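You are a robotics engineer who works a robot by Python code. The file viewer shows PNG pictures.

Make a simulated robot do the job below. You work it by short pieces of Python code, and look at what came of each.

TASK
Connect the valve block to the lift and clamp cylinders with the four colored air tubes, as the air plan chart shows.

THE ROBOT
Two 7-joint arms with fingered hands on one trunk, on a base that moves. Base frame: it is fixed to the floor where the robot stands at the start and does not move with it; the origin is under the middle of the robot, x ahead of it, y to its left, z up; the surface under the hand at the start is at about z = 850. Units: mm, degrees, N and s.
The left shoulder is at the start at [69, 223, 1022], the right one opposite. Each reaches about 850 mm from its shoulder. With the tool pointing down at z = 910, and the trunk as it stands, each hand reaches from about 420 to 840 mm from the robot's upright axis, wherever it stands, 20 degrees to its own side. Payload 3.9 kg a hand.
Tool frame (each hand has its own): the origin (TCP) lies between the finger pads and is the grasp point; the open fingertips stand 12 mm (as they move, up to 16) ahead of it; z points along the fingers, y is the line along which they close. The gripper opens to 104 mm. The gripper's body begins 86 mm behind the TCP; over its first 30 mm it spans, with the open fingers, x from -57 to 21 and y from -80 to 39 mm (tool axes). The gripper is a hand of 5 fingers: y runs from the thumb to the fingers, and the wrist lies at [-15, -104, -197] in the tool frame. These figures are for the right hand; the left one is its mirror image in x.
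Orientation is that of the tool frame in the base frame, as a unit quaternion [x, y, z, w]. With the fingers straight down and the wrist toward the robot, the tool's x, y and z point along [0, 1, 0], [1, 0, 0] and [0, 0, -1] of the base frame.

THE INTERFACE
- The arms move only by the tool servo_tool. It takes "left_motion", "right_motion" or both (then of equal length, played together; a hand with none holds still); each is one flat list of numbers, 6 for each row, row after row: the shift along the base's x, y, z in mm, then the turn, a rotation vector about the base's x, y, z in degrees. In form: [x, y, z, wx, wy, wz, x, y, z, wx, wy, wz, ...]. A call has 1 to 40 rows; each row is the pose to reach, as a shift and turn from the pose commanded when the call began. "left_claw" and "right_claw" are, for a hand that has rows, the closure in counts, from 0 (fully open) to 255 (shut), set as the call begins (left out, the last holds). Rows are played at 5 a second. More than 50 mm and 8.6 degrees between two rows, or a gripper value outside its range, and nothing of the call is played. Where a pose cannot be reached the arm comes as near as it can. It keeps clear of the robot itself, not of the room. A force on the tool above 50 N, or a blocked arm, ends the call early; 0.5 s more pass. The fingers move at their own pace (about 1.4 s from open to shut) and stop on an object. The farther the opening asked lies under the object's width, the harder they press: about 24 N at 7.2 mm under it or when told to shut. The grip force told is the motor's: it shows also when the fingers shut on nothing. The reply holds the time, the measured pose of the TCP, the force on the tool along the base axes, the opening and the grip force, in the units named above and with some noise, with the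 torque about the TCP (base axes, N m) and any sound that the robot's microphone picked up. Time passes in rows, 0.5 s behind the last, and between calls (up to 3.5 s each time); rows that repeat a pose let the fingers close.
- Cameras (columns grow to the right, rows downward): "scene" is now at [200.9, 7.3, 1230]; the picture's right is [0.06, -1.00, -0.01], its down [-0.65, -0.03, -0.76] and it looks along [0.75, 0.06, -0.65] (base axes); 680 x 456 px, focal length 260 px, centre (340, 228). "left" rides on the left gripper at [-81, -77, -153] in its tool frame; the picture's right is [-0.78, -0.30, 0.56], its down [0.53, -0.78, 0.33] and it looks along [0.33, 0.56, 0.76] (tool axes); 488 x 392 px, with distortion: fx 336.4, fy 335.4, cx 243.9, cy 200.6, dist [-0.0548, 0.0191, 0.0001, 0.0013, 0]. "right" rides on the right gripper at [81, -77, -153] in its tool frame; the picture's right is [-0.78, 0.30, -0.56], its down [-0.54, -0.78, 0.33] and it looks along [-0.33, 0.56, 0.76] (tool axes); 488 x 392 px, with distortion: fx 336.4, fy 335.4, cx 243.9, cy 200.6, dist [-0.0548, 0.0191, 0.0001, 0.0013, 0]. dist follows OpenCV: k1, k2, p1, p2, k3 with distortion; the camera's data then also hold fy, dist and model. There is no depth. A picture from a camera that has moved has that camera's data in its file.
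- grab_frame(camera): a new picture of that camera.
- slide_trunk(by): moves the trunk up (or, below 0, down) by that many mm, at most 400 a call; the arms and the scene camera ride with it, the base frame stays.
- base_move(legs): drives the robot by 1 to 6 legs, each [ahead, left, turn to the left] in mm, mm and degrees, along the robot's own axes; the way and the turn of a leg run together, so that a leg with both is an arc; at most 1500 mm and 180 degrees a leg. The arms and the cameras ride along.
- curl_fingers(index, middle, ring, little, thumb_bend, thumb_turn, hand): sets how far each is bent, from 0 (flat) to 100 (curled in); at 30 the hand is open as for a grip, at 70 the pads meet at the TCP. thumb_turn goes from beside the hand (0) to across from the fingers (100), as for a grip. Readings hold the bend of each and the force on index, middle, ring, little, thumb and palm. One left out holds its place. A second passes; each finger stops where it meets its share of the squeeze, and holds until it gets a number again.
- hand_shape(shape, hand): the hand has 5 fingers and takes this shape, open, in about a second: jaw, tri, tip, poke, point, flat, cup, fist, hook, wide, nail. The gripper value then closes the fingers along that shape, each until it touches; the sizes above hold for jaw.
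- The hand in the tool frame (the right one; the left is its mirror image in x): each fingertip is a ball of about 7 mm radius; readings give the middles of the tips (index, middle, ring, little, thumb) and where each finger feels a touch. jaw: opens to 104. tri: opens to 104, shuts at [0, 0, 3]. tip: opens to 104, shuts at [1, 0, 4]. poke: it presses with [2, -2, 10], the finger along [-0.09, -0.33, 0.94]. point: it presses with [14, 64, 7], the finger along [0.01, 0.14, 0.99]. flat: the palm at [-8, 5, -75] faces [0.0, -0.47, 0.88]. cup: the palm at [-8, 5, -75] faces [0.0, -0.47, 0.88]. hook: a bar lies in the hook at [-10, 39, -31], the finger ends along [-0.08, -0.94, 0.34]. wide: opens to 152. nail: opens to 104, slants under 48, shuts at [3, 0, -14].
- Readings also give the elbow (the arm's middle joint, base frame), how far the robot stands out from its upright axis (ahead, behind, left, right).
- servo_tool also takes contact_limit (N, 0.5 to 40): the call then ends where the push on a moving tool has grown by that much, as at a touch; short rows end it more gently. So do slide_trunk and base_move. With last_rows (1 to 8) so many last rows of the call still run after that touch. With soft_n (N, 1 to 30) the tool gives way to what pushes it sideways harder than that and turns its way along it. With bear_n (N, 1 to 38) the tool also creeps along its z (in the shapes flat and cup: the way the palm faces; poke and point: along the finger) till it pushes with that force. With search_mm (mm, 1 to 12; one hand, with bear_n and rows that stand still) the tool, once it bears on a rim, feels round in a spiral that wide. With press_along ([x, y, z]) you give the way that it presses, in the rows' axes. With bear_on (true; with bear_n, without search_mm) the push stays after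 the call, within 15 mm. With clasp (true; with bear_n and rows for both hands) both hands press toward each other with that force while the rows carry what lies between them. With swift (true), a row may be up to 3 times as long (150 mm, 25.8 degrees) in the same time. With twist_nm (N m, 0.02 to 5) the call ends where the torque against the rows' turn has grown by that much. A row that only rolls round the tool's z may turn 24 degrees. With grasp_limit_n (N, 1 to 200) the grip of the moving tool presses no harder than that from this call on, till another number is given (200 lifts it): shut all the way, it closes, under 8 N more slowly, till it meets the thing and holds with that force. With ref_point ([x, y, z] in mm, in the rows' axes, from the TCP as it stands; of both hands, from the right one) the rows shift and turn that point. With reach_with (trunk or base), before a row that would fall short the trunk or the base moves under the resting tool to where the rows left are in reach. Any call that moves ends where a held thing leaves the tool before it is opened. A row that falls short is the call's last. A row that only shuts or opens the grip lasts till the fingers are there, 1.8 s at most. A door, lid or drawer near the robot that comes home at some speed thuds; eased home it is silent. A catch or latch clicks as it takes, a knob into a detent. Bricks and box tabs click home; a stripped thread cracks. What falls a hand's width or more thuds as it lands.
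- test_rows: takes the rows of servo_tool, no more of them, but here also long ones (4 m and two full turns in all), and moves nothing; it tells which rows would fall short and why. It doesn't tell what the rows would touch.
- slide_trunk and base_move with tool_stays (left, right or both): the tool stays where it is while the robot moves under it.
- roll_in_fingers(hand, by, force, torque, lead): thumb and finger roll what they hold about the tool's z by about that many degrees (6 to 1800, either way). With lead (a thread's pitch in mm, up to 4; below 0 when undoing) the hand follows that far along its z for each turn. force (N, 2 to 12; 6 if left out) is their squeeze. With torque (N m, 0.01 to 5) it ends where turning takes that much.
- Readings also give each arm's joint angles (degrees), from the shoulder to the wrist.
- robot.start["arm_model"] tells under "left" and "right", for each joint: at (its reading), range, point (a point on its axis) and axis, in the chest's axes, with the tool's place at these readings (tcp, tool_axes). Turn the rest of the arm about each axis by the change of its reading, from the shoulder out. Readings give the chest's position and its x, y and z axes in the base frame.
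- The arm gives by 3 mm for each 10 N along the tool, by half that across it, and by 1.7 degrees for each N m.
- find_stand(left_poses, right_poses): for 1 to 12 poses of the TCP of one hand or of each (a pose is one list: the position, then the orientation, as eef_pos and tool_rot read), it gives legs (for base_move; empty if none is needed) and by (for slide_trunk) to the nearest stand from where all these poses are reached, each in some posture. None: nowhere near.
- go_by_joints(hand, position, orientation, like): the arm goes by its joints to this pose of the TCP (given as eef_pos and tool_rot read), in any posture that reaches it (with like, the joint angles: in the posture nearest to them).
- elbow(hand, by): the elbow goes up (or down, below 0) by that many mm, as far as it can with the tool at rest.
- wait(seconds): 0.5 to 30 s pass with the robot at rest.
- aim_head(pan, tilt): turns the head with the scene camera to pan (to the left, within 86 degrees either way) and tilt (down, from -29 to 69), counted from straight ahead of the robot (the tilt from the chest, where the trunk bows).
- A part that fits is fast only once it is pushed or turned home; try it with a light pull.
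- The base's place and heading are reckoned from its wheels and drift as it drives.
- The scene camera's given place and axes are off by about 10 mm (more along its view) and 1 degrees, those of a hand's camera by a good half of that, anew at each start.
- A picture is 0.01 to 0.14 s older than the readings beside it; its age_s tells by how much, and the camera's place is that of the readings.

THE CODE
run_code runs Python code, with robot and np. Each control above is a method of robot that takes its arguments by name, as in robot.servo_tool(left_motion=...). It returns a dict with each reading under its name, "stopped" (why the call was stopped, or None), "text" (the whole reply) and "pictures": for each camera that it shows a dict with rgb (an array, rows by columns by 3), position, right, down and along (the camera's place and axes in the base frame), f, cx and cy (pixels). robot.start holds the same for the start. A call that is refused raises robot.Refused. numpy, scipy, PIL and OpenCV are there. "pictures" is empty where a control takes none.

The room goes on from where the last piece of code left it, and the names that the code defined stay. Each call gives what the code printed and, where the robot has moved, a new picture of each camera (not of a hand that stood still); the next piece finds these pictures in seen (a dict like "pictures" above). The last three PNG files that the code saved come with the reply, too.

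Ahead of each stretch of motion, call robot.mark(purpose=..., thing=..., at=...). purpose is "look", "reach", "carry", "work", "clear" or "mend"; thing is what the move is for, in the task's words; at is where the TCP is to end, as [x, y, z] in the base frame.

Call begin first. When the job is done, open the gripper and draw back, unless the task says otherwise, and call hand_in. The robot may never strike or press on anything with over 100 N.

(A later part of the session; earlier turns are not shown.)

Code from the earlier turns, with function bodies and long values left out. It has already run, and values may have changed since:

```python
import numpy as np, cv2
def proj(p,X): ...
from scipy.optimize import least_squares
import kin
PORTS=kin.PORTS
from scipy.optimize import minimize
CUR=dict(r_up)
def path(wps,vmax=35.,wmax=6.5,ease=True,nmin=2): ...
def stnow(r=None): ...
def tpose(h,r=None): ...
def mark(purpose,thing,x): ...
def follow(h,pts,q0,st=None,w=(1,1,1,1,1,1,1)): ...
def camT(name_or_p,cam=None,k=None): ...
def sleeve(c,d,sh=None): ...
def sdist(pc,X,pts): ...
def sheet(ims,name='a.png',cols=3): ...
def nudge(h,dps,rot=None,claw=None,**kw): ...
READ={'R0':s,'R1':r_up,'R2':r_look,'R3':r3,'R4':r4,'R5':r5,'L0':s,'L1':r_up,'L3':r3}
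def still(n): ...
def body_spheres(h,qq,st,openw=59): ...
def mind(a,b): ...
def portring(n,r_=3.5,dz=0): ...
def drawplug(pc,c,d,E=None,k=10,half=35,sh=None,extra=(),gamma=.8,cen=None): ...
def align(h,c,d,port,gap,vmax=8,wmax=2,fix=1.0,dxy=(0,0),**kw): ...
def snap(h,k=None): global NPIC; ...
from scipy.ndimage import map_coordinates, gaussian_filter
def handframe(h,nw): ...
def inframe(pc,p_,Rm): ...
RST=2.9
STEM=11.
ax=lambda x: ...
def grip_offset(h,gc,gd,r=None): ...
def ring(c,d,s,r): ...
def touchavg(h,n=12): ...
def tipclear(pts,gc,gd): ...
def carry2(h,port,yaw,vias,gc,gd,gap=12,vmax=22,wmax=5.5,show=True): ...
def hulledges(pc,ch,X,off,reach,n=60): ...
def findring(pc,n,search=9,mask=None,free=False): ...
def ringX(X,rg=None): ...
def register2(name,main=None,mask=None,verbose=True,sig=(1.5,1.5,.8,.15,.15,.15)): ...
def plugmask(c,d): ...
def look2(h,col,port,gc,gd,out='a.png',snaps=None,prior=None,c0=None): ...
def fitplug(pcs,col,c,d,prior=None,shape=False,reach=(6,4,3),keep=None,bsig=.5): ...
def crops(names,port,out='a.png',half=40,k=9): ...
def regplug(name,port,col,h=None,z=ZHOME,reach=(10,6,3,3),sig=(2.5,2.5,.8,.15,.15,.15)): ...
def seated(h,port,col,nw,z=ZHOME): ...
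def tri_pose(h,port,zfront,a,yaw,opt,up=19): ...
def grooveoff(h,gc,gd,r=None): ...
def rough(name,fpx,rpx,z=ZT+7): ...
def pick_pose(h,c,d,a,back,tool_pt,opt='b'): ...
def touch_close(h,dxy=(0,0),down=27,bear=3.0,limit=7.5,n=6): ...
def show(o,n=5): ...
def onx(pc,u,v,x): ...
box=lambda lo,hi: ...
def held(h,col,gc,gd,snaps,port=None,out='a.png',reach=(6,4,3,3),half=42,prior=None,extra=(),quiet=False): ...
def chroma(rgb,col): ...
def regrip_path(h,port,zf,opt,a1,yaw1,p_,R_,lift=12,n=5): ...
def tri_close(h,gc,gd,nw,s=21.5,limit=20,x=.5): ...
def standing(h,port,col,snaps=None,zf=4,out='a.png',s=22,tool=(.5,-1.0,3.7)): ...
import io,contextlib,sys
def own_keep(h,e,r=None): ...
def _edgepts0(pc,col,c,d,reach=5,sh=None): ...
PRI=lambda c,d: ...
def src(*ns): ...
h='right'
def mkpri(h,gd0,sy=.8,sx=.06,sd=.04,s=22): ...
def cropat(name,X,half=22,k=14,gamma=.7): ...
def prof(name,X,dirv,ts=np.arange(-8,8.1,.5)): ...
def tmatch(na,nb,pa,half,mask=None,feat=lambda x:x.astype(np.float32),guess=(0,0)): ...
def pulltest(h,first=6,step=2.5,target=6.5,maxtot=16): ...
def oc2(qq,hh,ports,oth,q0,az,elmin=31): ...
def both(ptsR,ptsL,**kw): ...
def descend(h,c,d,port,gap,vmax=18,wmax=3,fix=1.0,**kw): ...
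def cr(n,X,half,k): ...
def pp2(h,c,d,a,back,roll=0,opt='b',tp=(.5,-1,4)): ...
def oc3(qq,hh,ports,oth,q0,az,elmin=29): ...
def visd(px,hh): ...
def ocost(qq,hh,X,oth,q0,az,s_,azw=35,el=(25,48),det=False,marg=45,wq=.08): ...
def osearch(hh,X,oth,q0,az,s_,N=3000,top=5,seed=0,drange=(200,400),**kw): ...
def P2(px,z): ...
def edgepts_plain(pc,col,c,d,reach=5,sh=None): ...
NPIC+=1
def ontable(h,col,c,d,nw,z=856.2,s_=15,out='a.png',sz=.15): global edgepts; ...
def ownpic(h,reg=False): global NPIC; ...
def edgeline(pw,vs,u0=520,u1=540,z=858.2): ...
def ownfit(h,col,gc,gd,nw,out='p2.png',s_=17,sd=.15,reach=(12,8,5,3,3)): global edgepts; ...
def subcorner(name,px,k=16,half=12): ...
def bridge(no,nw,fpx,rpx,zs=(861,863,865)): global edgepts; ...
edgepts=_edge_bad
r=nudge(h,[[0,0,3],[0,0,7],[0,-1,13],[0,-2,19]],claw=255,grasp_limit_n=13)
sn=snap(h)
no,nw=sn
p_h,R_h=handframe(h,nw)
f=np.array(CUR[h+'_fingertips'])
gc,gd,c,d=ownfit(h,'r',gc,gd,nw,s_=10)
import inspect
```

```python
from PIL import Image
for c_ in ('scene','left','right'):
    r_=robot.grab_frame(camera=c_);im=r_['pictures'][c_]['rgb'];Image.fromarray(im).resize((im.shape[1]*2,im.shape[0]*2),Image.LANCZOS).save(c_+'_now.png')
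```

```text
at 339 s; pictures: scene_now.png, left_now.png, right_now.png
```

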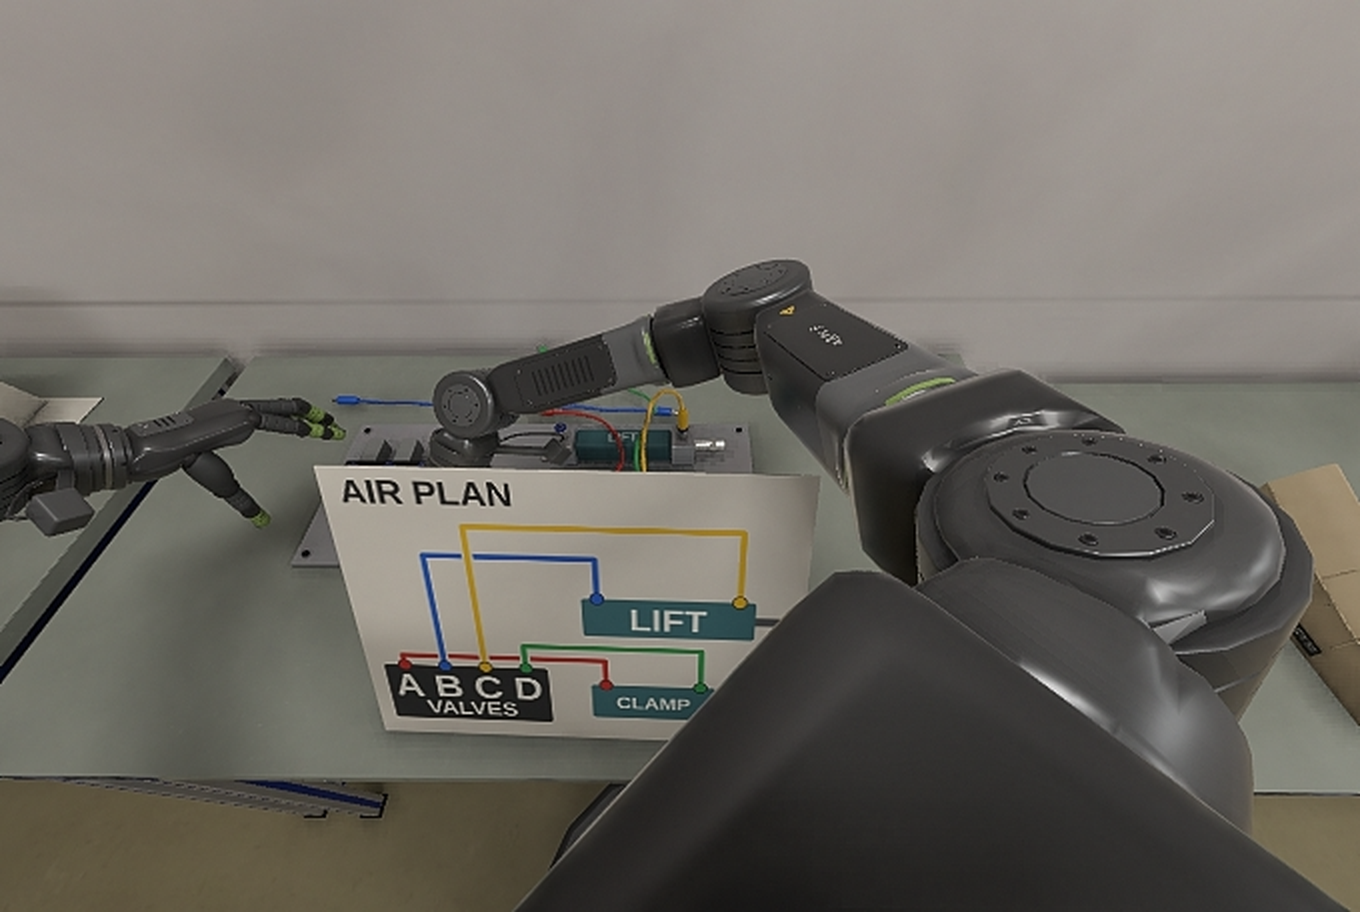

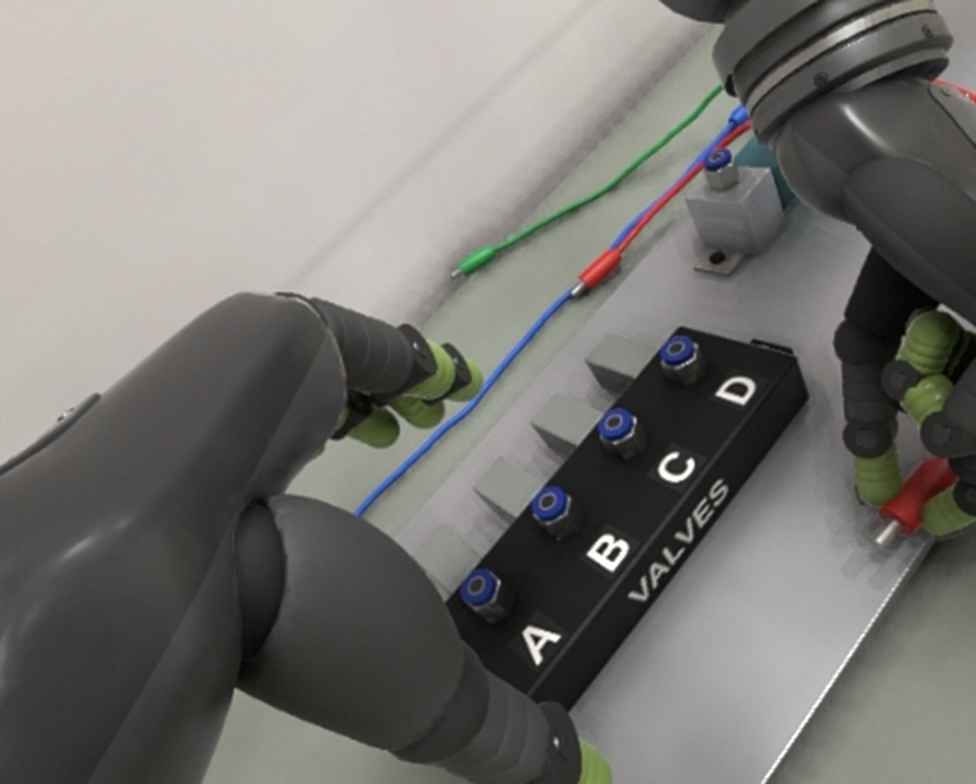

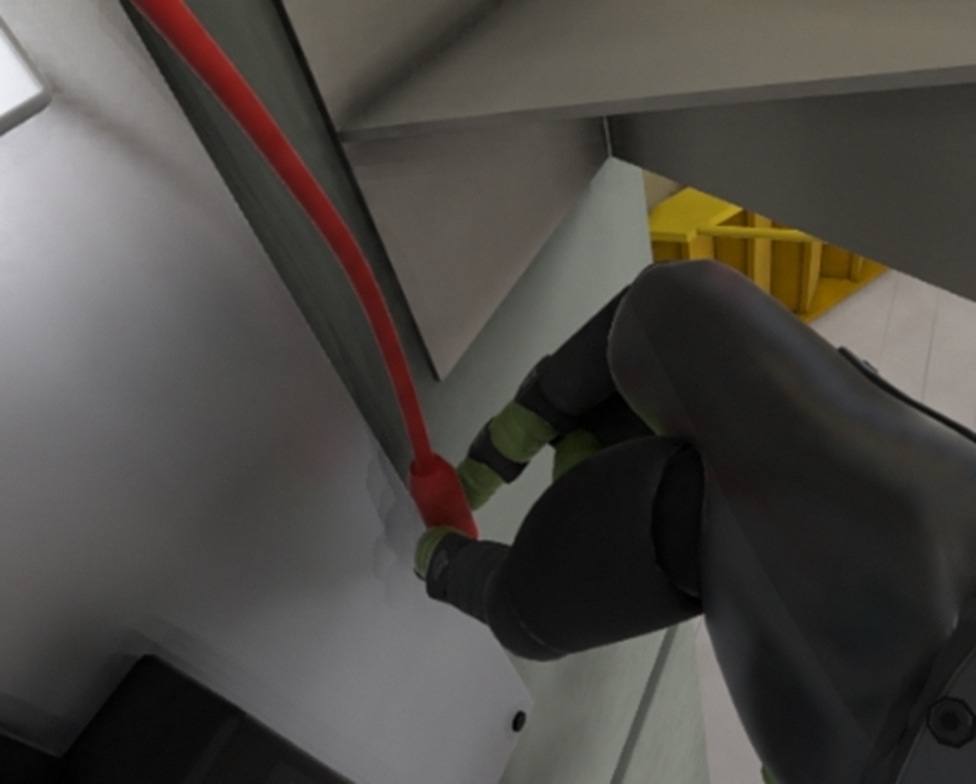

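```python
h='right';st=stnow()
np.set_printoptions(precision=1,suppress=True,linewidth=170)
print(gc,gd)
for yaw in (165,175,185):
    pts,f,ph=carry2(h,'Crear',yaw,[(548,-14,915,.05),(575,-50,950,.3),(592,-120,962,.75)],gc,gd,gap=14,show=(yaw==175))
```

```text
[-4.  -3.   8.4] [-0.8 -0.1  0.6]
yaw 165 rows 26 rot 128 min clear [29.8 26.3 37.2] tip 11.0 end [ 61.9  58.5 -90.9  78.1 160.7 -51.2 -48.9 101.7  69.7 132.7  39.6] [ 594.  -159.1  950.9]
yaw 175 rows 25 rot 122 min clear [30.9 26.3 37.2] tip 11.0 end [ 65.5  52.4 -94.   68.7 159.9 -63.4 -51.8 102.2  57.  120.7  41.1] [ 593.8 -158.4  950.9]
[[  68.    33.4  -91.6   77.8  116.2  -48.9 -127.2   89.7   30.9   26.3   37.2   20.3]
 [  70.8   34.7  -90.4   76.2  120.9  -53.9 -122.1   89.7   41.    44.6   56.2   44. ]
 [  72.1   35.8  -89.5   73.9  125.6  -58.1 -115.6   89.7   45.6   57.8   65.4   43.8]
 [  72.3   37.1  -88.7   72.1  129.5  -61.4 -108.8   89.7   47.6   63.5   74.5   45.6]
 [  72.6   38.3  -89.1   70.2  133.9  -63.5 -102.4   90.7   49.1   70.3   82.8   45.8]
 [  72.4   39.5  -89.5   68.5  138.   -65.2  -95.8   91.7   49.7   78.5   77.7   46.9]
 [  72.    41.   -89.9   67.2  141.7  -66.4  -89.1   92.7   49.8   87.5   71.5   52.4]
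 [  71.1   42.6  -90.1   66.4  145.   -67.2  -82.1   93.7   49.7   97.1   67.1   57.3]
 [  70.    44.6  -90.1   66.3  148.   -67.4  -74.9   94.7   49.8  106.6   64.7   46.7]
 [  69.2   46.7  -91.4   66.7  151.7  -66.8  -68.1   96.7   51.7  115.8   63.3   35.4]
 [  67.9   49.   -92.4   67.3  155.   -65.7  -61.5   98.7   53.3  121.3   57.8   22.8]
 [  66.2   51.2  -93.1   68.1  157.9  -64.3  -55.   100.7   55.2  120.2   49.    13.8]
 [  65.5   52.4  -94.    68.7  159.9  -63.4  -51.8  102.2   57.   120.7   41.1   11. ]]
yaw 185 rows 24 rot 117 min clear [31.  26.3 37.3] tip 11.0 end [ 67.3  45.6 -95.   58.6 157.7 -75.5 -54.7 101.7  44.6 103.7  43.8] [ 593.4 -157.7  950.9]
at 339 s; pictures: none, as the robot has not moved
```

```python
print(kin.LO,kin.HI)
pts,f,ph=carry2(h,'Crear',170,[(548,-14,915,.05),(575,-50,950,.3),(592,-120,962,.75)],gc,gd,gap=22,show=False)
oth=body_spheres('right',f[-1,:7],st,openw=15)
qL=np.array(CUR['left_joint angles'])
X=np.array([np.array(PORTS['Crear'])+[0,0,dz] for dz in (0,45)]+[PORTS['Lrear']])
res=osearch('left',X[:2],oth,qL,85,st,N=1500,top=3,drange=(200,330),azw=15,el=(22,40),marg=40,wq=.25)
print(qL)
```

```text
[ -66.  -23. -147.    2. -164. -115. -172.] [170. 147. 147. 144. 164. 115. 172.]
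yaw 170 rows 26 rot 125 min clear [30.8 26.2 37.1] tip 19.0 end [ 65.3  56.2 -93.6  74.6 160.6 -57.1 -49.6 102.2  67.  131.1  46.7] [ 593.9 -158.8  958.9]
 q [72.4, -9.0, -65.9, 38.1, 125.3, -73.2, -157.3] tcp [ 661.3 -128.6 1083.6] cam [ 548.5   23.5 1078.7] 
    px [[459, 28], [390, 54]] dist 248 el 41 az 103 clear 35 40 76 cost 108
 q [72.8, -8.7, -68.0, 35.3, 131.5, -75.6, -163.4] tcp [ 656.2 -124.7 1084.7] cam [ 550.2   31.5 1068.7] 
    px [[458, 28], [388, 57]] dist 247 el 38 az 102 clear 35 46 85 cost 109
 q [61.8, -10.3, -37.7, 38.0, 104.1, -79.1, -152.7] tcp [ 658.2  -89.6 1075.3] cam [ 527.    44.4 1047.8] 
    px [[460, 27], [385, 50]] dist 251 el 31 az 107 clear 35 40 82 cost 112
 q [70.6, -1.5, -58.6, 31.9, 97.6, -65.6, -60.0] tcp [610.9  40.5 989. ] cam [ 486.5   47.9 1131.7] 
    px [[458, 99], [452, 51]] dist 316 el 43 az 116 clear 35 114 29 cost 137
[ 68.1   7.4 -53.4  34.4 102.2 -68.5 -64.6]
at 339 s; pictures: none, as the robot has not moved
```

```python
qLt=np.array([68.5,1.5,-58,36,99,-64.5,-58.5])
ocost(qLt,'left',X[:2],oth,qL,85,st,det=True)
o=minimize(lambda x:ocost(x,'left',X[:2],oth,qL,95,st,azw=12,el=(22,36),marg=60,wq=.9),qLt,method='BFGS',options=dict(maxiter=80));ocost(o.x,'left',X[:2],oth,qL,95,st,det=True);qLt=o.x
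_,_,_,pL,RL=kin.fk('left',qLt,st);p0L,R0L=tpose('left')
ptsL=path([(p0L,R0L),(pL,RL)],8,2.5);ptsL=[(p0L,R0L)]*(len(pts)-len(ptsL)-2)+ptsL+[ptsL[-1]]*2
fL=follow('left',ptsL,qL)
print(len(pts),len(ptsL));print(np.c_[fL,[mind(body_spheres('left',a[:7],st),body_spheres('right',b[:7],st,openw=15)) for a,b in zip(fL,f)]][::2])
```

```text
q [68.5, 1.5, -58.0, 36.0, 99.0, -64.5, -58.5] tcp [602.9  45.3 986. ] cam [ 475.9   55.1 1126.3] 
    px [[458, 103], [452, 54]] dist 321 el 41 az 118 clear 34 119 28 cost 108
 q [68.1, 1.8, -55.0, 32.9, 101.0, -66.3, -63.3] tcp [597.8  57.9 986.5] cam [ 466.4   73.6 1122.1] 
    px [[459, 102], [453, 54]] dist 334 el 38 az 118 clear 35 131 34 cost 112
26 26
[[ 68.4   7.1 -53.4  33.3 102.4 -68.6 -65.1  52.3 172.4 113.2 114.9 107.2]
 [ 68.4   7.1 -53.4  33.3 102.4 -68.6 -65.1  52.3 172.4 113.2 114.9  95.6]
 [ 68.4   7.1 -53.4  33.3 102.4 -68.6 -65.1  52.3 172.4 113.2 114.9  88.9]
 [ 68.4   7.1 -53.4  33.3 102.4 -68.6 -65.1  52.3 172.4 113.2 114.9  87.7]
 [ 68.4   7.1 -53.4  33.3 102.4 -68.6 -65.1  52.3 172.4 113.2 114.9  90.4]
 [ 68.4   7.1 -53.4  33.3 102.5 -68.6 -65.1  52.3 172.4 113.2 114.9  96.9]
 [ 68.4   7.1 -53.4  33.3 102.5 -68.6 -65.1  52.3 172.4 113.2 114.9 107.2]
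 [ 68.4   6.8 -53.6  33.4 102.4 -68.4 -65.   52.3 169.9 110.4 114.2 116.5]
 [ 68.3   5.8 -54.   33.6 102.1 -67.9 -64.4  52.3 159.3  98.8 111.4 119. ]
 [ 68.2   4.6 -54.5  33.6 101.9 -67.2 -63.9  52.3 147.8  86.4 109.3 121.3]
 [ 68.2   3.3 -55.   33.4 101.7 -66.7 -63.6  52.3 136.1  74.1 106.5 120.8]
 [ 68.2   2.1 -55.5  33.  101.6 -66.2 -63.4  52.3 126.2  63.7 104.7 120.7]
 [ 68.3   1.9 -55.6  32.9 101.6 -66.1 -63.3  52.3 124.1  61.6 104.4 128.4]]
at 339 s; pictures: none, as the robot has not moved
```

```python
pts,f,ph=carry2(h,'Crear',180,[(548,-14,915,.05),(575,-50,950,.3),(592,-120,964,.75)],gc,gd,gap=18,vmax=18,wmax=4.5,show=False)
ptsL=path([(p0L,R0L),(pL,RL)],8,2.5);ptsL=[(p0L,R0L)]*(len(pts)-len(ptsL)-2)+ptsL+[ptsL[-1]]*2
mark('carry','red tube plug to the clamp cylinder rear port',ph)
r=both(pts,ptsL);print(r['right_fingertips'][0],r['right_fingertips'][4])
```

```text
yaw 180 rows 30 rot 119 min clear [30.2 25.5 35.7] tip 15.0 end [ 66.8  49.5 -94.4  64.3 158.6 -69.4 -52.6 101.7  52.  111.5  45.8] [ 593.6 -158.   954.9]
t 346.1 stopped: None | trunk [-391.0, 1.0] chest [ 127.3 -344.2 1277. ]
left T [598.7  57.6 989. ] F(t) [ 0.5  0.2 -0.5] Tq [0.01, 0.05, 0.02] w 103.5 gf 0.1 ff [0.0, 0.1, 0.0, 0.0, 0.0, 0.1] 
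    q [67.7, 2.2, -54.2, 34.3, 100.0, -66.3, -62.4] sw 51 clear 123
right T [ 593.8 -158.7  953.9] F(t) [ 0.4 -0.6 -0.1] Tq [0.0, 0.01, -0.04] w 8.5 gf 13.0 ff [10.7, 0.0, 0.1, 0.0, 10.6, 0.0] 
    q [56.0, 48.7, -74.4, 64.4, 144.5, -72.9, -45.6] sw 88 clear 37
  >> right_touch : [[2.4, 5.9, 4.7], None, None, None, [0.6, -7.2, 4.3]]
  >> left joints allow a turn about the tool's z of : [0.0, -140.0]
  >> right joints allow a turn about the tool's z of : [180.0, -40.0]
[0.6, 9.6, 4.0] [0.4, -11.6, 3.5]
at 346 s; pictures: scene, right, left
```

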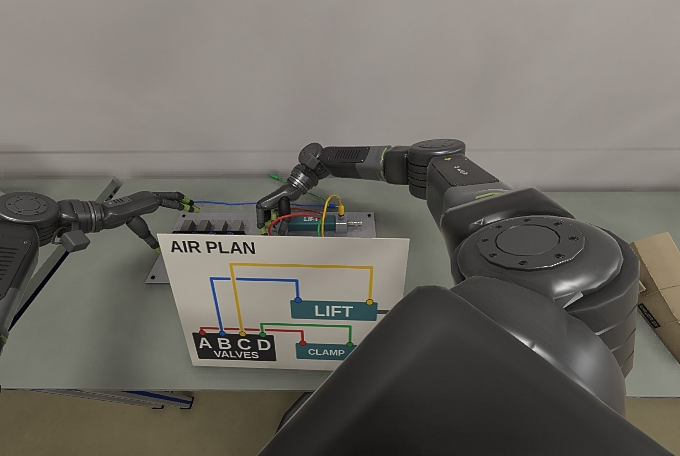

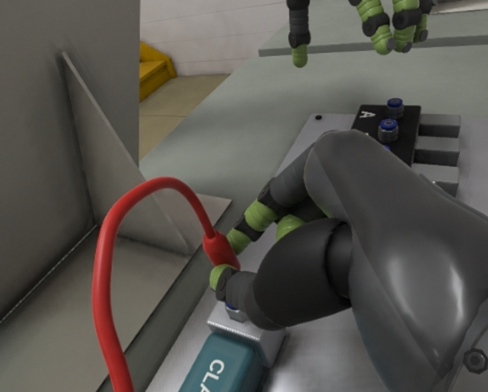

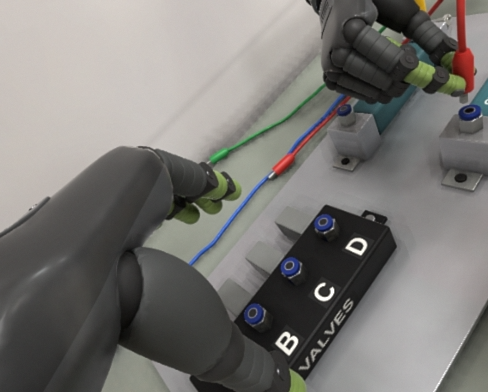

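```python
np.set_printoptions(precision=2,suppress=True,linewidth=170)
gc0,gd0=gc.copy(),gd.copy()
gc,gd,c,d=look2(h,'r','Crear',gc,gd,prior=mkpri(h,gd,.6,.25,.08,8.5))
```

```text
!! main port not found in w125
o125 pe [-1.68, 2.35, 0.43, -0.04, -0.07, 0.01] {'B': [0.1, -0.2], 'C': [-0.2, 0.3], 'D': [0.1, 0.3], 'Lrear': [0.4, -0.3], 'Crear': [-0.0, 0.0]}
w125 pe [0.84, -0.12, -0.1, 0.01, 0.06, 0.01] {'B': [0.1, -0.0]}
!! main port not found in w125
in hand [-7.82 -1.8  12.31] [-0.816, -0.112, 0.567] [(35, -1.34, 0.2), (27, 0.12, 0.23)] 
front [ 590.45 -158.91  938.76] dir [0.057, 0.039, -0.998] tilt 3.9 tcp(cam)-tcp(read) [ 1.46  0.17 -1.26]
tip - port [ 1.48  1.72 10.51]
outward of index 2.1, of thumb 2.6; pinch 11.7 behind the front
at 346 s; pictures: a.png
```

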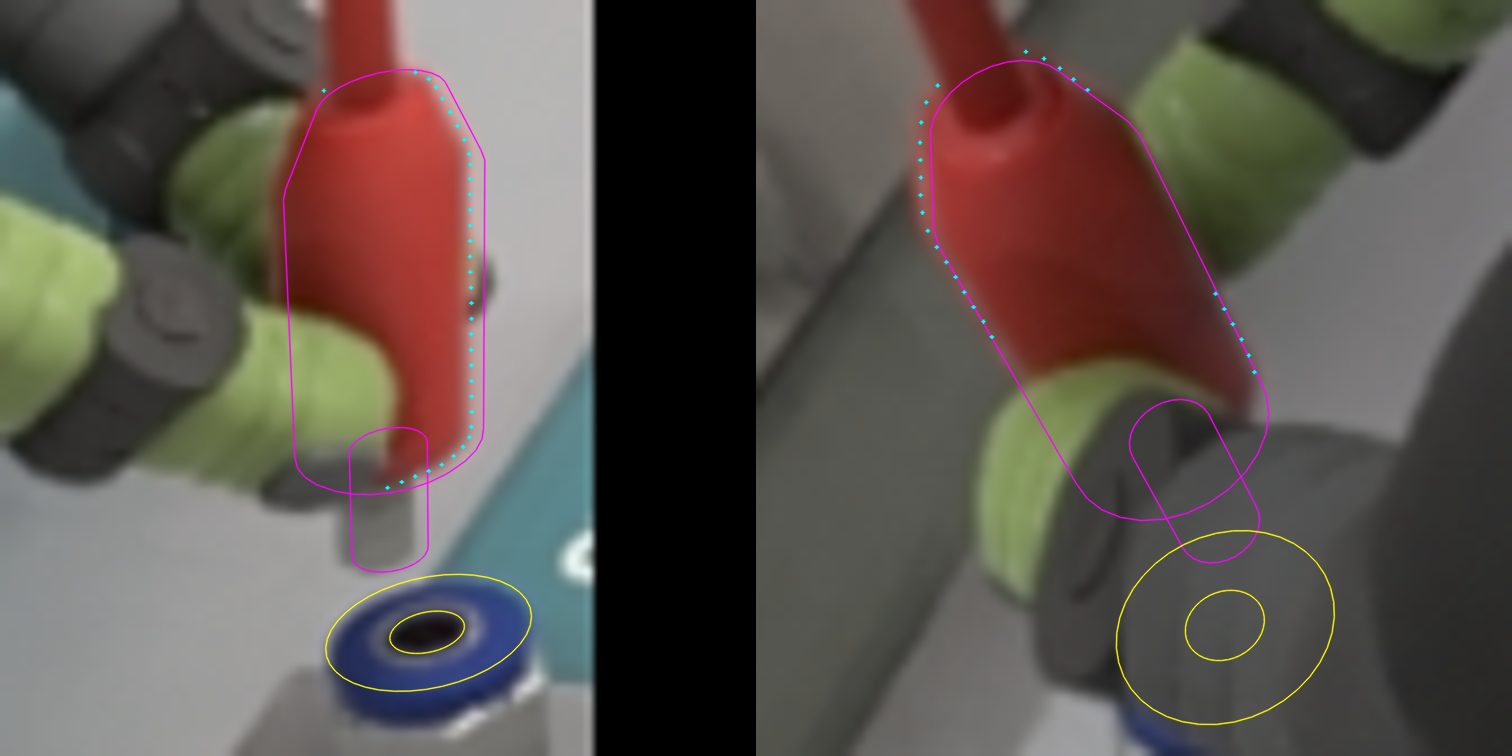

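```python
fitplug.__defaults__=(None,False,(6,4,3),None,.1)
def stemoff(name,c,d,ss=(5,6,7,8,9,10),rc=2.6):
    """pixel offsets of the stem's two sides and end against the model, in mm at the stem"""
    pc=camT(name);img=pc['rgb'].astype(float);v=c-pc['position'];dist=np.linalg.norm(v);v/=dist;n=np.cross(d,v);n/=np.linalg.norm(n);up=np.cross(n,v)
    ts=np.arange(-7,7.01,.1);P=[]
    for s_ in ss:
        px=proj(pc,c+s_*d+ts[:,None]*n);P.append([map_coordinates(img[...,k],[px[:,1],px[:,0]],order=3) for k in range(3)])
    P=np.mean(P,0);G=np.linalg.norm(np.gradient(P,axis=1),axis=0);out=[]
    for sg in (-1,1):
        m=abs(ts-sg*RST)<rc;out.append(ts[m][G[m].argmax()])
    rad=v-d*(v@d);rad/=-np.linalg.norm(rad);mid=(out[0]+out[1])/2
    t2=np.arange(-3,3.01,.1);P=[]
    for k_ in (-.7,0,.7):
        px=proj(pc,c+STEM*d+rad*RST+(mid+k_)*n-t2[:,None]*up*np.sign(-up@d));P.append([map_coordinates(img[...,k],[px[:,1],px[:,0]],order=3) for k in range(3)])
    G2=np.linalg.norm(np.gradient(np.mean(P,0),axis=1),axis=0);e=t2[G2.argmax()]
    print('stem sides',np.round(out,2),'width %.1f mid %.2f along n'%(out[1]-out[0],mid),n.round(2),'| end %.2f along'%e,(up*np.sign(up@d)).round(2))
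    return mid*n,e*up*np.sign(up@d)
gc,gd,c,d=look2(h,'r','Crear',gc,gd,snaps=('o125','w125'),prior=mkpri(h,gd0,.6,.25,.08,8.5));stemoff('o125',c,d)
```

```text
!! main port not found in w125
o125 pe [-1.68, 2.35, 0.43, -0.04, -0.07, 0.01] {'B': [0.1, -0.2], 'C': [-0.2, 0.3], 'D': [0.1, 0.3], 'Lrear': [0.4, -0.3], 'Crear': [-0.0, 0.0]}
w125 pe [0.84, -0.12, -0.1, 0.01, 0.06, 0.01] {'B': [0.1, -0.0]}
!! main port not found in w125
in hand [-7.83 -1.89 12.07] [-0.817, -0.108, 0.567] [(34, -1.18, 0.15), (27, 0.02, 0.3)] 
front [ 590.65 -158.99  938.9 ] dir [0.056, 0.043, -0.997] tilt 4.1 tcp(cam)-tcp(read) [ 1.46  0.17 -1.26]
tip - port [ 1.68  1.69 10.65]
outward of index 1.9, of thumb 2.4; pinch 11.6 behind the front
stem sides [-3.8  2. ] width 5.8 mid -0.90 along n [-0.91 -0.41 -0.07] | end 2.50 along [-0.19  0.56 -0.81]
at 346 s; pictures: a.png
```

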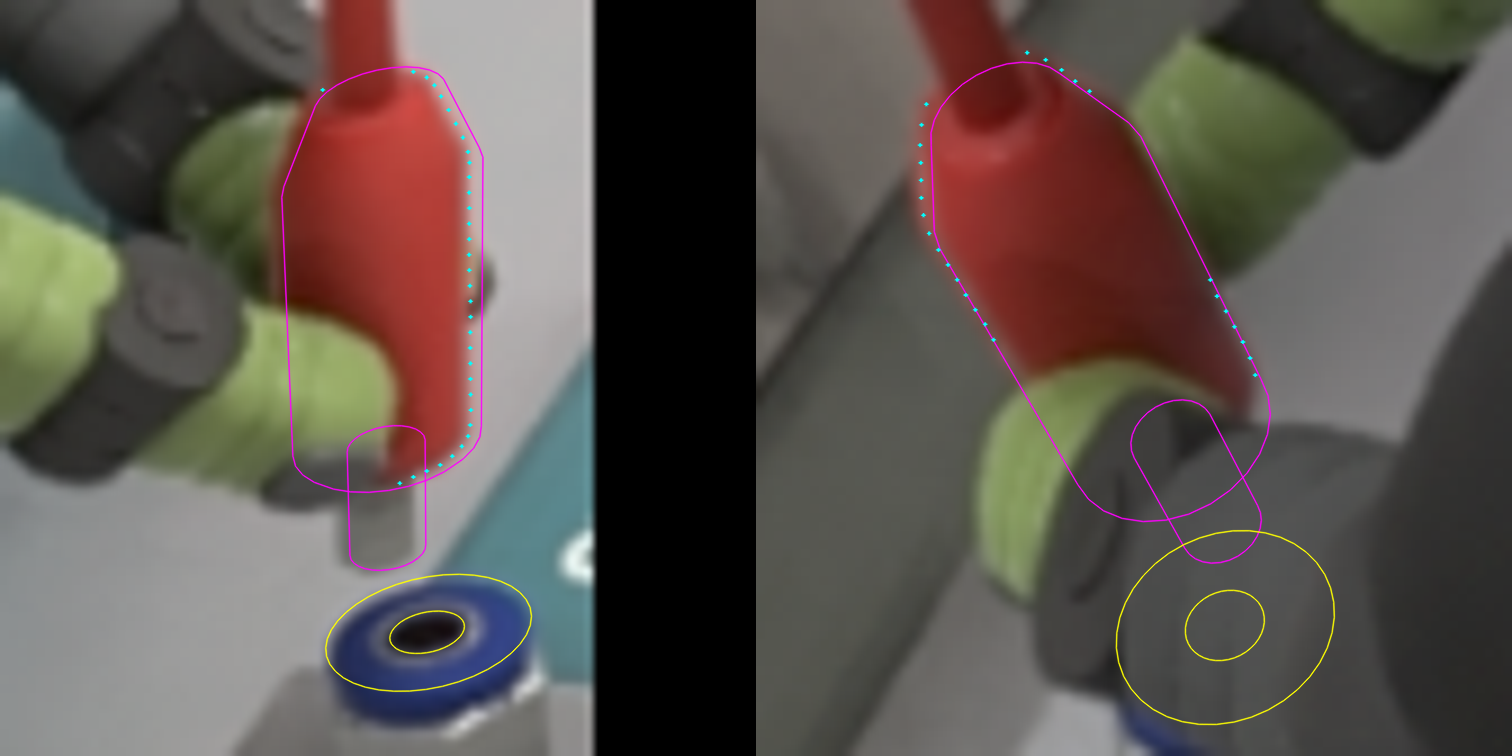

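```python
c=c+np.array([.82,.37,0])+.7*np.array([-.37,.70,.61])
mark('carry','red tube plug into the clamp cylinder rear port',tpose(h)[0]+np.array(PORTS['Crear'])-(c+STEM*d)+[0,0,1.5])
c,d=align(h,c,d,'Crear',1.5,vmax=4,wmax=1.5,contact_limit=3)
gc,gd,c,d=look2(h,'r','Crear',gc,gd,prior=mkpri(h,gd0,.6,.25,.08,8.5));stemoff(f'o{NPIC}',c,d)
```

```text
t 347.3 stopped: None | trunk [-391.0, 1.0] chest [ 127.3  -344.05 1277.  ]
right T [ 592.18 -157.66  944.2 ] F(t) [-0.23  0.21 -0.1 ] Tq [-0.02, 0.03, -0.01] w 7.9 gf 13.4 ff [11.2, 0.1, 0.1, 0.1, 11.2, 0.0] 
    q [55.4, 46.3, -74.8, 60.1, 145.2, -75.8, -44.4] sw 88 clear 29
  >> right_touch : [[1.7, 6.5, 4.4], None, None, None, [1.0, -7.6, 3.3]]
  >> right joints allow a turn about the tool's z of : [170.0, -40.0]
!! main port not found in w126
o126 pe [-1.99, 2.13, 0.09, -0.08, -0.06, -0.06] {'B': [0.1, -0.3], 'C': [-0.2, 0.4], 'D': [0.1, 0.5], 'Crear': [-0.0, -0.0]}
w126 pe [1.08, 0.16, -0.11, -0.0, 0.05, 0.01] {'B': [-0.1, -0.1], 'C': [0.1, 0.1]}
!! main port not found in w126
in hand [-6.12 -1.95 11.02] [-0.814, -0.115, 0.57] [(27, -0.29, 0.12), (30, -0.12, 0.11)] 
front [ 588.21 -159.27  931.03] dir [-0.006, -0.008, -1.0] tilt 0.6 tcp(cam)-tcp(read) [ 1.5  -0.29 -1.73]
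tip - port [-1.45  0.84  2.75]
outward of index 2.0, of thumb 2.5; pinch 9.6 behind the front
stem sides [-3.2  2.8] width 6.0 mid -0.20 along n [-0.89 -0.46  0.01] | end 0.20 along [-0.28  0.53 -0.8 ]
at 348 s; pictures: scene, right, a.png
```

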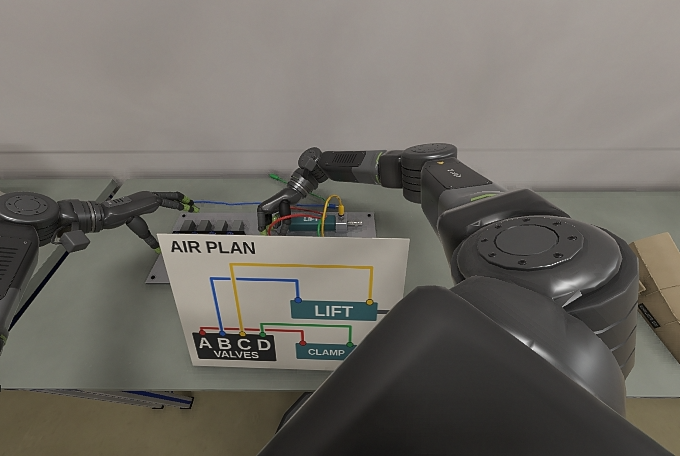

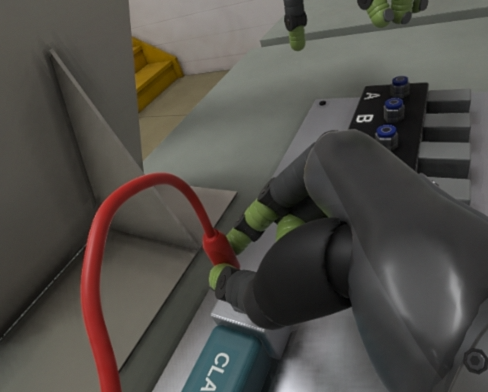

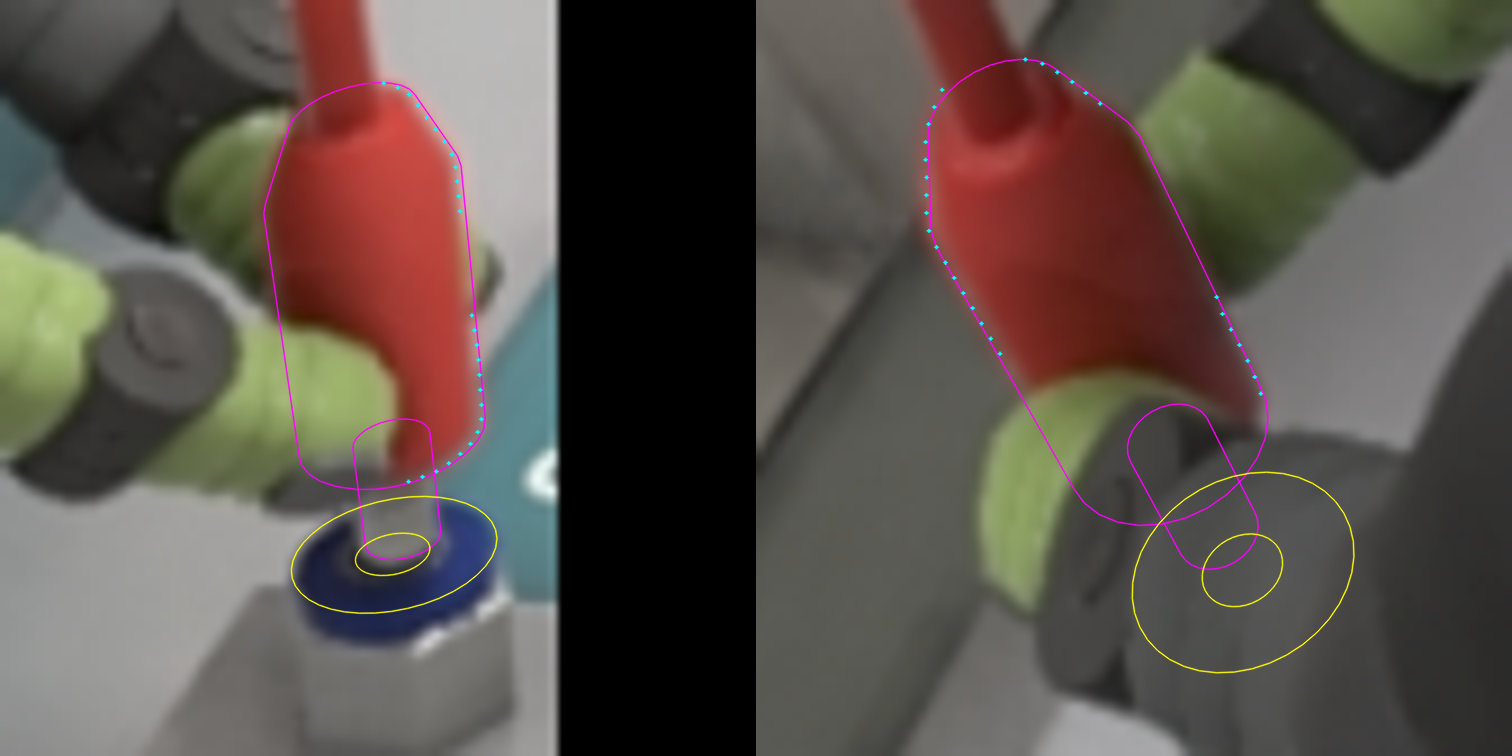

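```python
z0=tpose(h)[0][2]
r=nudge(h,[[1.25,-.9,-.5],[1.25,-.9,-1.2]]+[[1.25,-.9,-z_] for z_ in (2.2,3.4,4.8,6.4,8,9.5)],contact_limit=3.5)
print('sank',z0-tpose(h)[0][2])
gc,gd,c,d=look2(h,'r','Crear',gc,gd,prior=mkpri(h,gd0,.6,.25,.08,8.5))
```

```text
t 349.8 stopped: stopped in row 8 (right hand): the force on the tool changed by as much as was asked; the commanded pose now lies on the row's line, as far along as the tool got | trunk [-391.0, 0.0] chest [ 127.32 -344.49 1276.9 ]
right T [ 595.03 -160.36  936.4 ] F(t) [-0.12 -1.48  1.2 ] Tq [0.01, 0.0, 0.04] w 7.7 gf 13.0 ff [10.6, 0.0, 0.1, 0.0, 12.1, 0.1] 
    q [52.5, 44.9, -69.4, 58.1, 141.3, -77.7, -43.8] sw 84 clear 20
  >> right_touch : [[2.5, 6.3, 3.6], None, None, None, [2.1, -7.2, 4.0]]
  >> right joints allow a turn about the tool's z of : [170.0, -30.0]
  >> stopped in row 8 (right hand) : the force on the tool changed by as much as was asked; the commanded pose now lies on the row's line, as far along as the tool got
sank 7.800000000000068
!! main port not found in w127
o127 pe [-2.0, 2.18, -0.04, -0.07, -0.05, -0.05] {'B': [0.0, -0.3], 'C': [-0.1, 0.4], 'D': [0.1, 0.5], 'Crear': [-0.0, -0.0]}
w127 pe [1.39, 0.7, -0.05, -0.04, 0.06, 0.03] {'B': [-0.0, 0.1], 'C': [0.1, -0.1]}
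!! main port not found in w127
in hand [-5.58 -2.95 11.06] [-0.819, -0.221, 0.529] [(26, -0.2, 0.08), (30, -0.22, 0.09)] 
front [ 590.43 -161.65  924.  ] dir [0.043, -0.109, -0.993] tilt 6.7 tcp(cam)-tcp(read) [ 1.11  1.11 -1.26]
tip - port [ 1.32 -2.64 -4.2 ]
outward of index 2.9, of thumb 2.6; pinch 9.8 behind the front
at 350 s; pictures: scene, right, a.png
```

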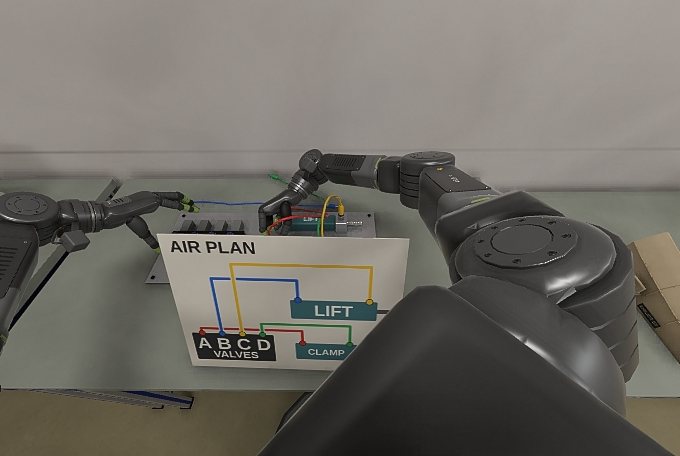

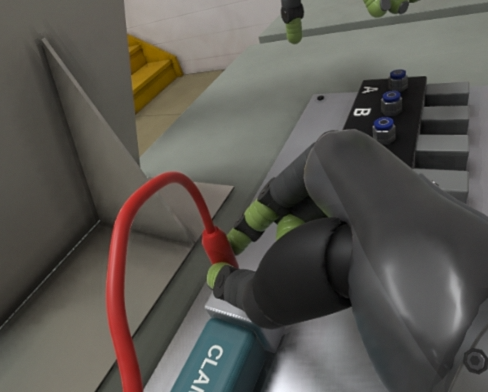

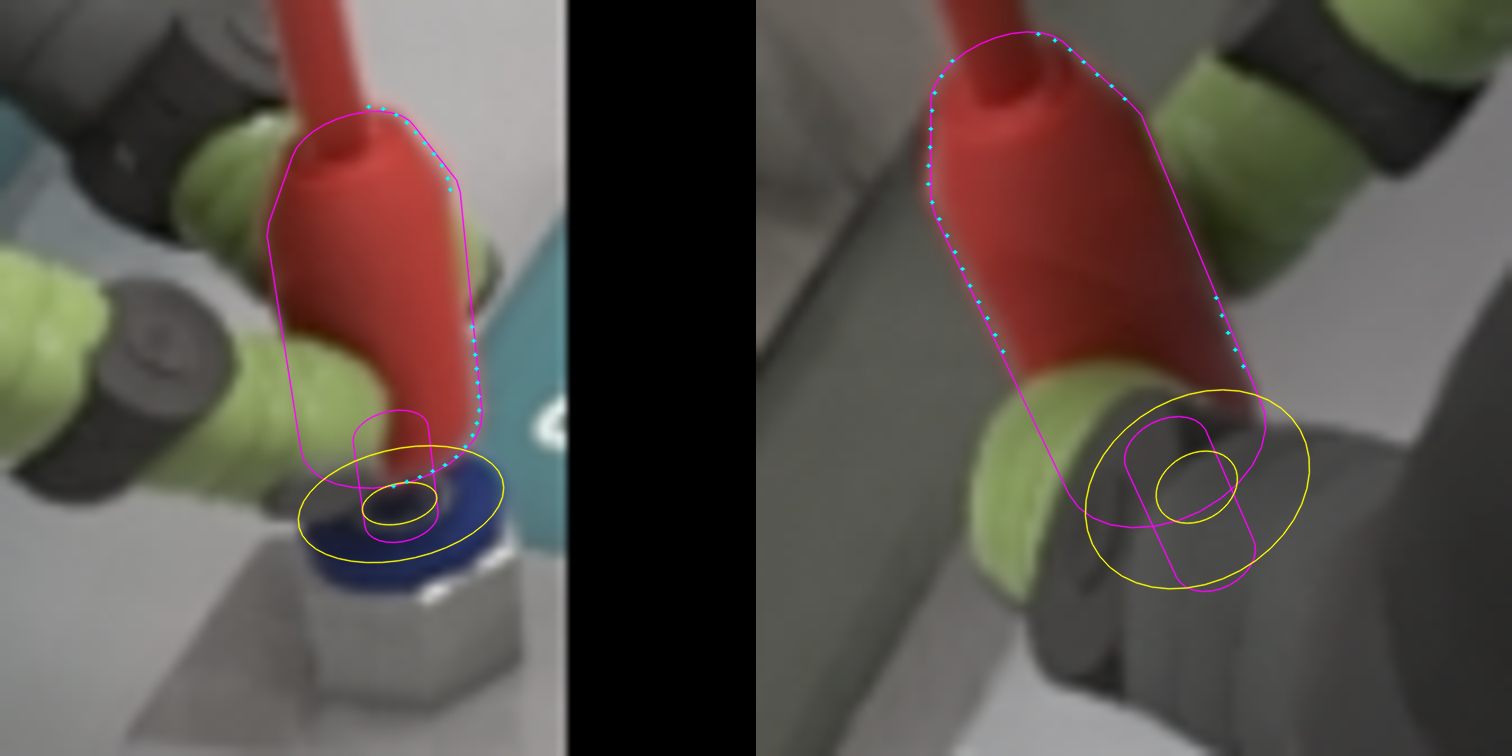

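```python
def look3(h,col,port,gc,gd,snaps=None,prior=None,inport=False,sd=1.3,out='a.png',reg=True,reach=(6,4,3,3),off=(1,1.2,-2.0),stem=True):
    no,nw=snaps or snap(h);P_=np.array(PORTS[port]);gc=np.array(gc,float);gd=np.array(gd,float)/np.linalg.norm(gd);dl=np.zeros(3);rr=READ[nw];f=np.array(rr[h+'_fingertips'])
    for it,rc in enumerate(reach):
        if reg and it in (0,2):
            p_,Rm=handframe(h,nw)
            for n in (no,nw):
                with contextlib.redirect_stdout(io.StringIO() if it==0 else sys.stdout): register2(n,port,plugmask(p_+dl+Rm@gc,Rm@gd))
        p_,Rm=handframe(h,nw);po=camT(no);pw=inframe(camT(nw),p_,Rm);d0=(tpose(h,rr)[0]+off-p_)*.35
        Ew=edgepts(pw,col,gc,gd,rc);Ew=Ew[own_keep(h,Ew,rr)] if len(Ew) else Ew
        c,d=p_+dl+Rm@gc,Rm@gd;Eo=edgepts(po,col,c,d,rc);ft=p_+dl+f@Rm.T;m=(ft[0]+ft[4])/2;v=po['position']-m;v/=np.linalg.norm(v);ok=np.ones(len(Eo),bool)
        for j,rad in ((0,8.5),(4,10)):
            k_=(ft[j]-m)@v/np.linalg.norm(ft[j]-m)
            if k_>-.45 and len(Eo): ok&=np.linalg.norm(Eo-proj(po,ft[j])[0],axis=1)>(rad if k_>.35 else 7)*po['f']/np.linalg.norm(ft[j]-po['position'])
        Eo=Eo[ok]
        def wts(pc,e,c,d):
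            a_,b_=proj(pc,np.array([c,c-26*d]));t=(e-a_)@(b_-a_)/((b_-a_)@(b_-a_));wt=np.where(t>1.02,.5,1.)
            wt[np.linalg.norm(e-proj(pc,c-33*d)[0],axis=1)<5.2*pc['f']/np.linalg.norm(c-pc['position'])]=.15;return wt
        Wo,Ww=wts(po,Eo,c,d),wts(pw,Ew,gc,gd);a=np.cross(gd,[0,1,0]);a/=np.linalg.norm(a);b=np.cross(gd,a)
        def un(x):
            dd=gd+a*x[3]/30+b*x[4]/30;return gc+x[:3],dd/np.linalg.norm(dd),x[5:8]
        def res(x):
            cc,dd,de=un(x);C,D=p_+de+Rm@cc,Rm@dd
            o=[(sdist(po,sleeve(C,D),Eo)-x[8])*Wo,(sdist(pw,sleeve(cc,dd),Ew)-x[9])*Ww,(x[8:]+.2)*3,x[:5]*.02,(de-d0)/sd*.5]
            if prior: o.append(np.atleast_1d(prior(cc,dd)))
            if inport: X=C+D*((P_[2]-1.5-C[2])/D[2]);o.append((X-P_)[:2]/.25)
            return np.concatenate(o)
        sol=least_squares(res,np.r_[np.zeros(5),dl,-.2,-.2],loss='soft_l1',f_scale=.3);gc,gd,dl=un(sol.x)
    c,d=p_+dl+Rm@gc,Rm@gd
    print('in hand',gc,gd.round(3).tolist(),'n',len(Eo),len(Ew),'shrink',sol.x[8:],'dl',dl,'tcp-read',p_+dl-tpose(h,rr)[0],'\nfront',c,'dir',d.round(3).tolist(),'tilt %.1f'%np.degrees(np.arccos(-d[2])),'tip - port',c+STEM*d-P_);grip_offset(h,gc,gd,rr)
    if stem and (c+STEM*d-P_)[2]>0: stemoff(no,c,d)
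    if out: sheet([drawplug(po,c,d,Eo,k=9,half=42,cen=c-6*d,extra=[(portring(port,r_),(255,255,0)) for r_ in (2.9,8)]),drawplug(pw,gc,gd,Ew,k=9,half=42,cen=gc-6*gd,extra=[((portring(port,r_)-p_-dl)@Rm,(255,255,0)) for r_ in (2.9,8)])],out)
    return gc,gd,c,d
_=look3(h,'r','Crear',gc,gd,snaps=('o126','w126'),prior=mkpri(h,gd0,.6,.25,.12,9),out=None)
gc,gd,c,d=look3(h,'r','Crear',gc,gd,snaps=('o127','w127'),prior=mkpri(h,gd0,.6,.25,.15,9),inport=True)
```

```text
o126 pe [-1.99, 2.13, 0.09, -0.08, -0.06, -0.06] {'B': [0.1, -0.3], 'C': [-0.2, 0.4], 'D': [0.1, 0.5], 'Crear': [-0.0, -0.0]}
w126 pe [1.08, 0.16, -0.11, -0.0, 0.05, 0.01] {'B': [-0.1, -0.1], 'C': [0.1, 0.1]}
!! main port not found in w126
in hand [-5.25 -2.04 10.08] [-0.809, -0.099, 0.58] n 27 31 shrink [-0.19 -0.21] dl [-0.51  0.8  -0.86] tcp-read [ 0.99  0.51 -2.59] 
front [ 588.   -158.67  931.4 ] dir [-0.019, 0.006, -1.0] tilt 1.1 tip - port [-1.79  1.6   3.13]
outward of index 1.6, of thumb 2.1; pinch 8.4 behind the front
stem sides [-3.1  2.8] width 5.9 mid -0.15 along n [-0.89 -0.46  0.01] | end 0.00 along [-0.29  0.53 -0.8 ]
o127 pe [-2.01, 2.18, -0.05, -0.07, -0.05, -0.05] {'B': [0.0, -0.3], 'C': [-0.1, 0.4], 'D': [0.1, 0.5], 'Crear': [-0.0, -0.0]}
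w127 pe [1.39, 0.7, -0.05, -0.04, 0.06, 0.03] {'B': [-0.0, 0.1], 'C': [0.1, -0.1]}
!! main port not found in w127
in hand [-4.34 -2.81 10.02] [-0.809, -0.187, 0.558] n 26 30 shrink [-0.14 -0.3 ] dl [-1.13  2.19 -0.05] tcp-read [-0.02  3.3  -1.32] 
front [ 589.46 -159.47  925.56] dir [0.009, -0.078, -0.997] tilt 4.5 tip - port [-0.02 -0.12 -2.68]
outward of index 2.3, of thumb 2.0; pinch 8.2 behind the front
at 350 s; pictures: a.png
```

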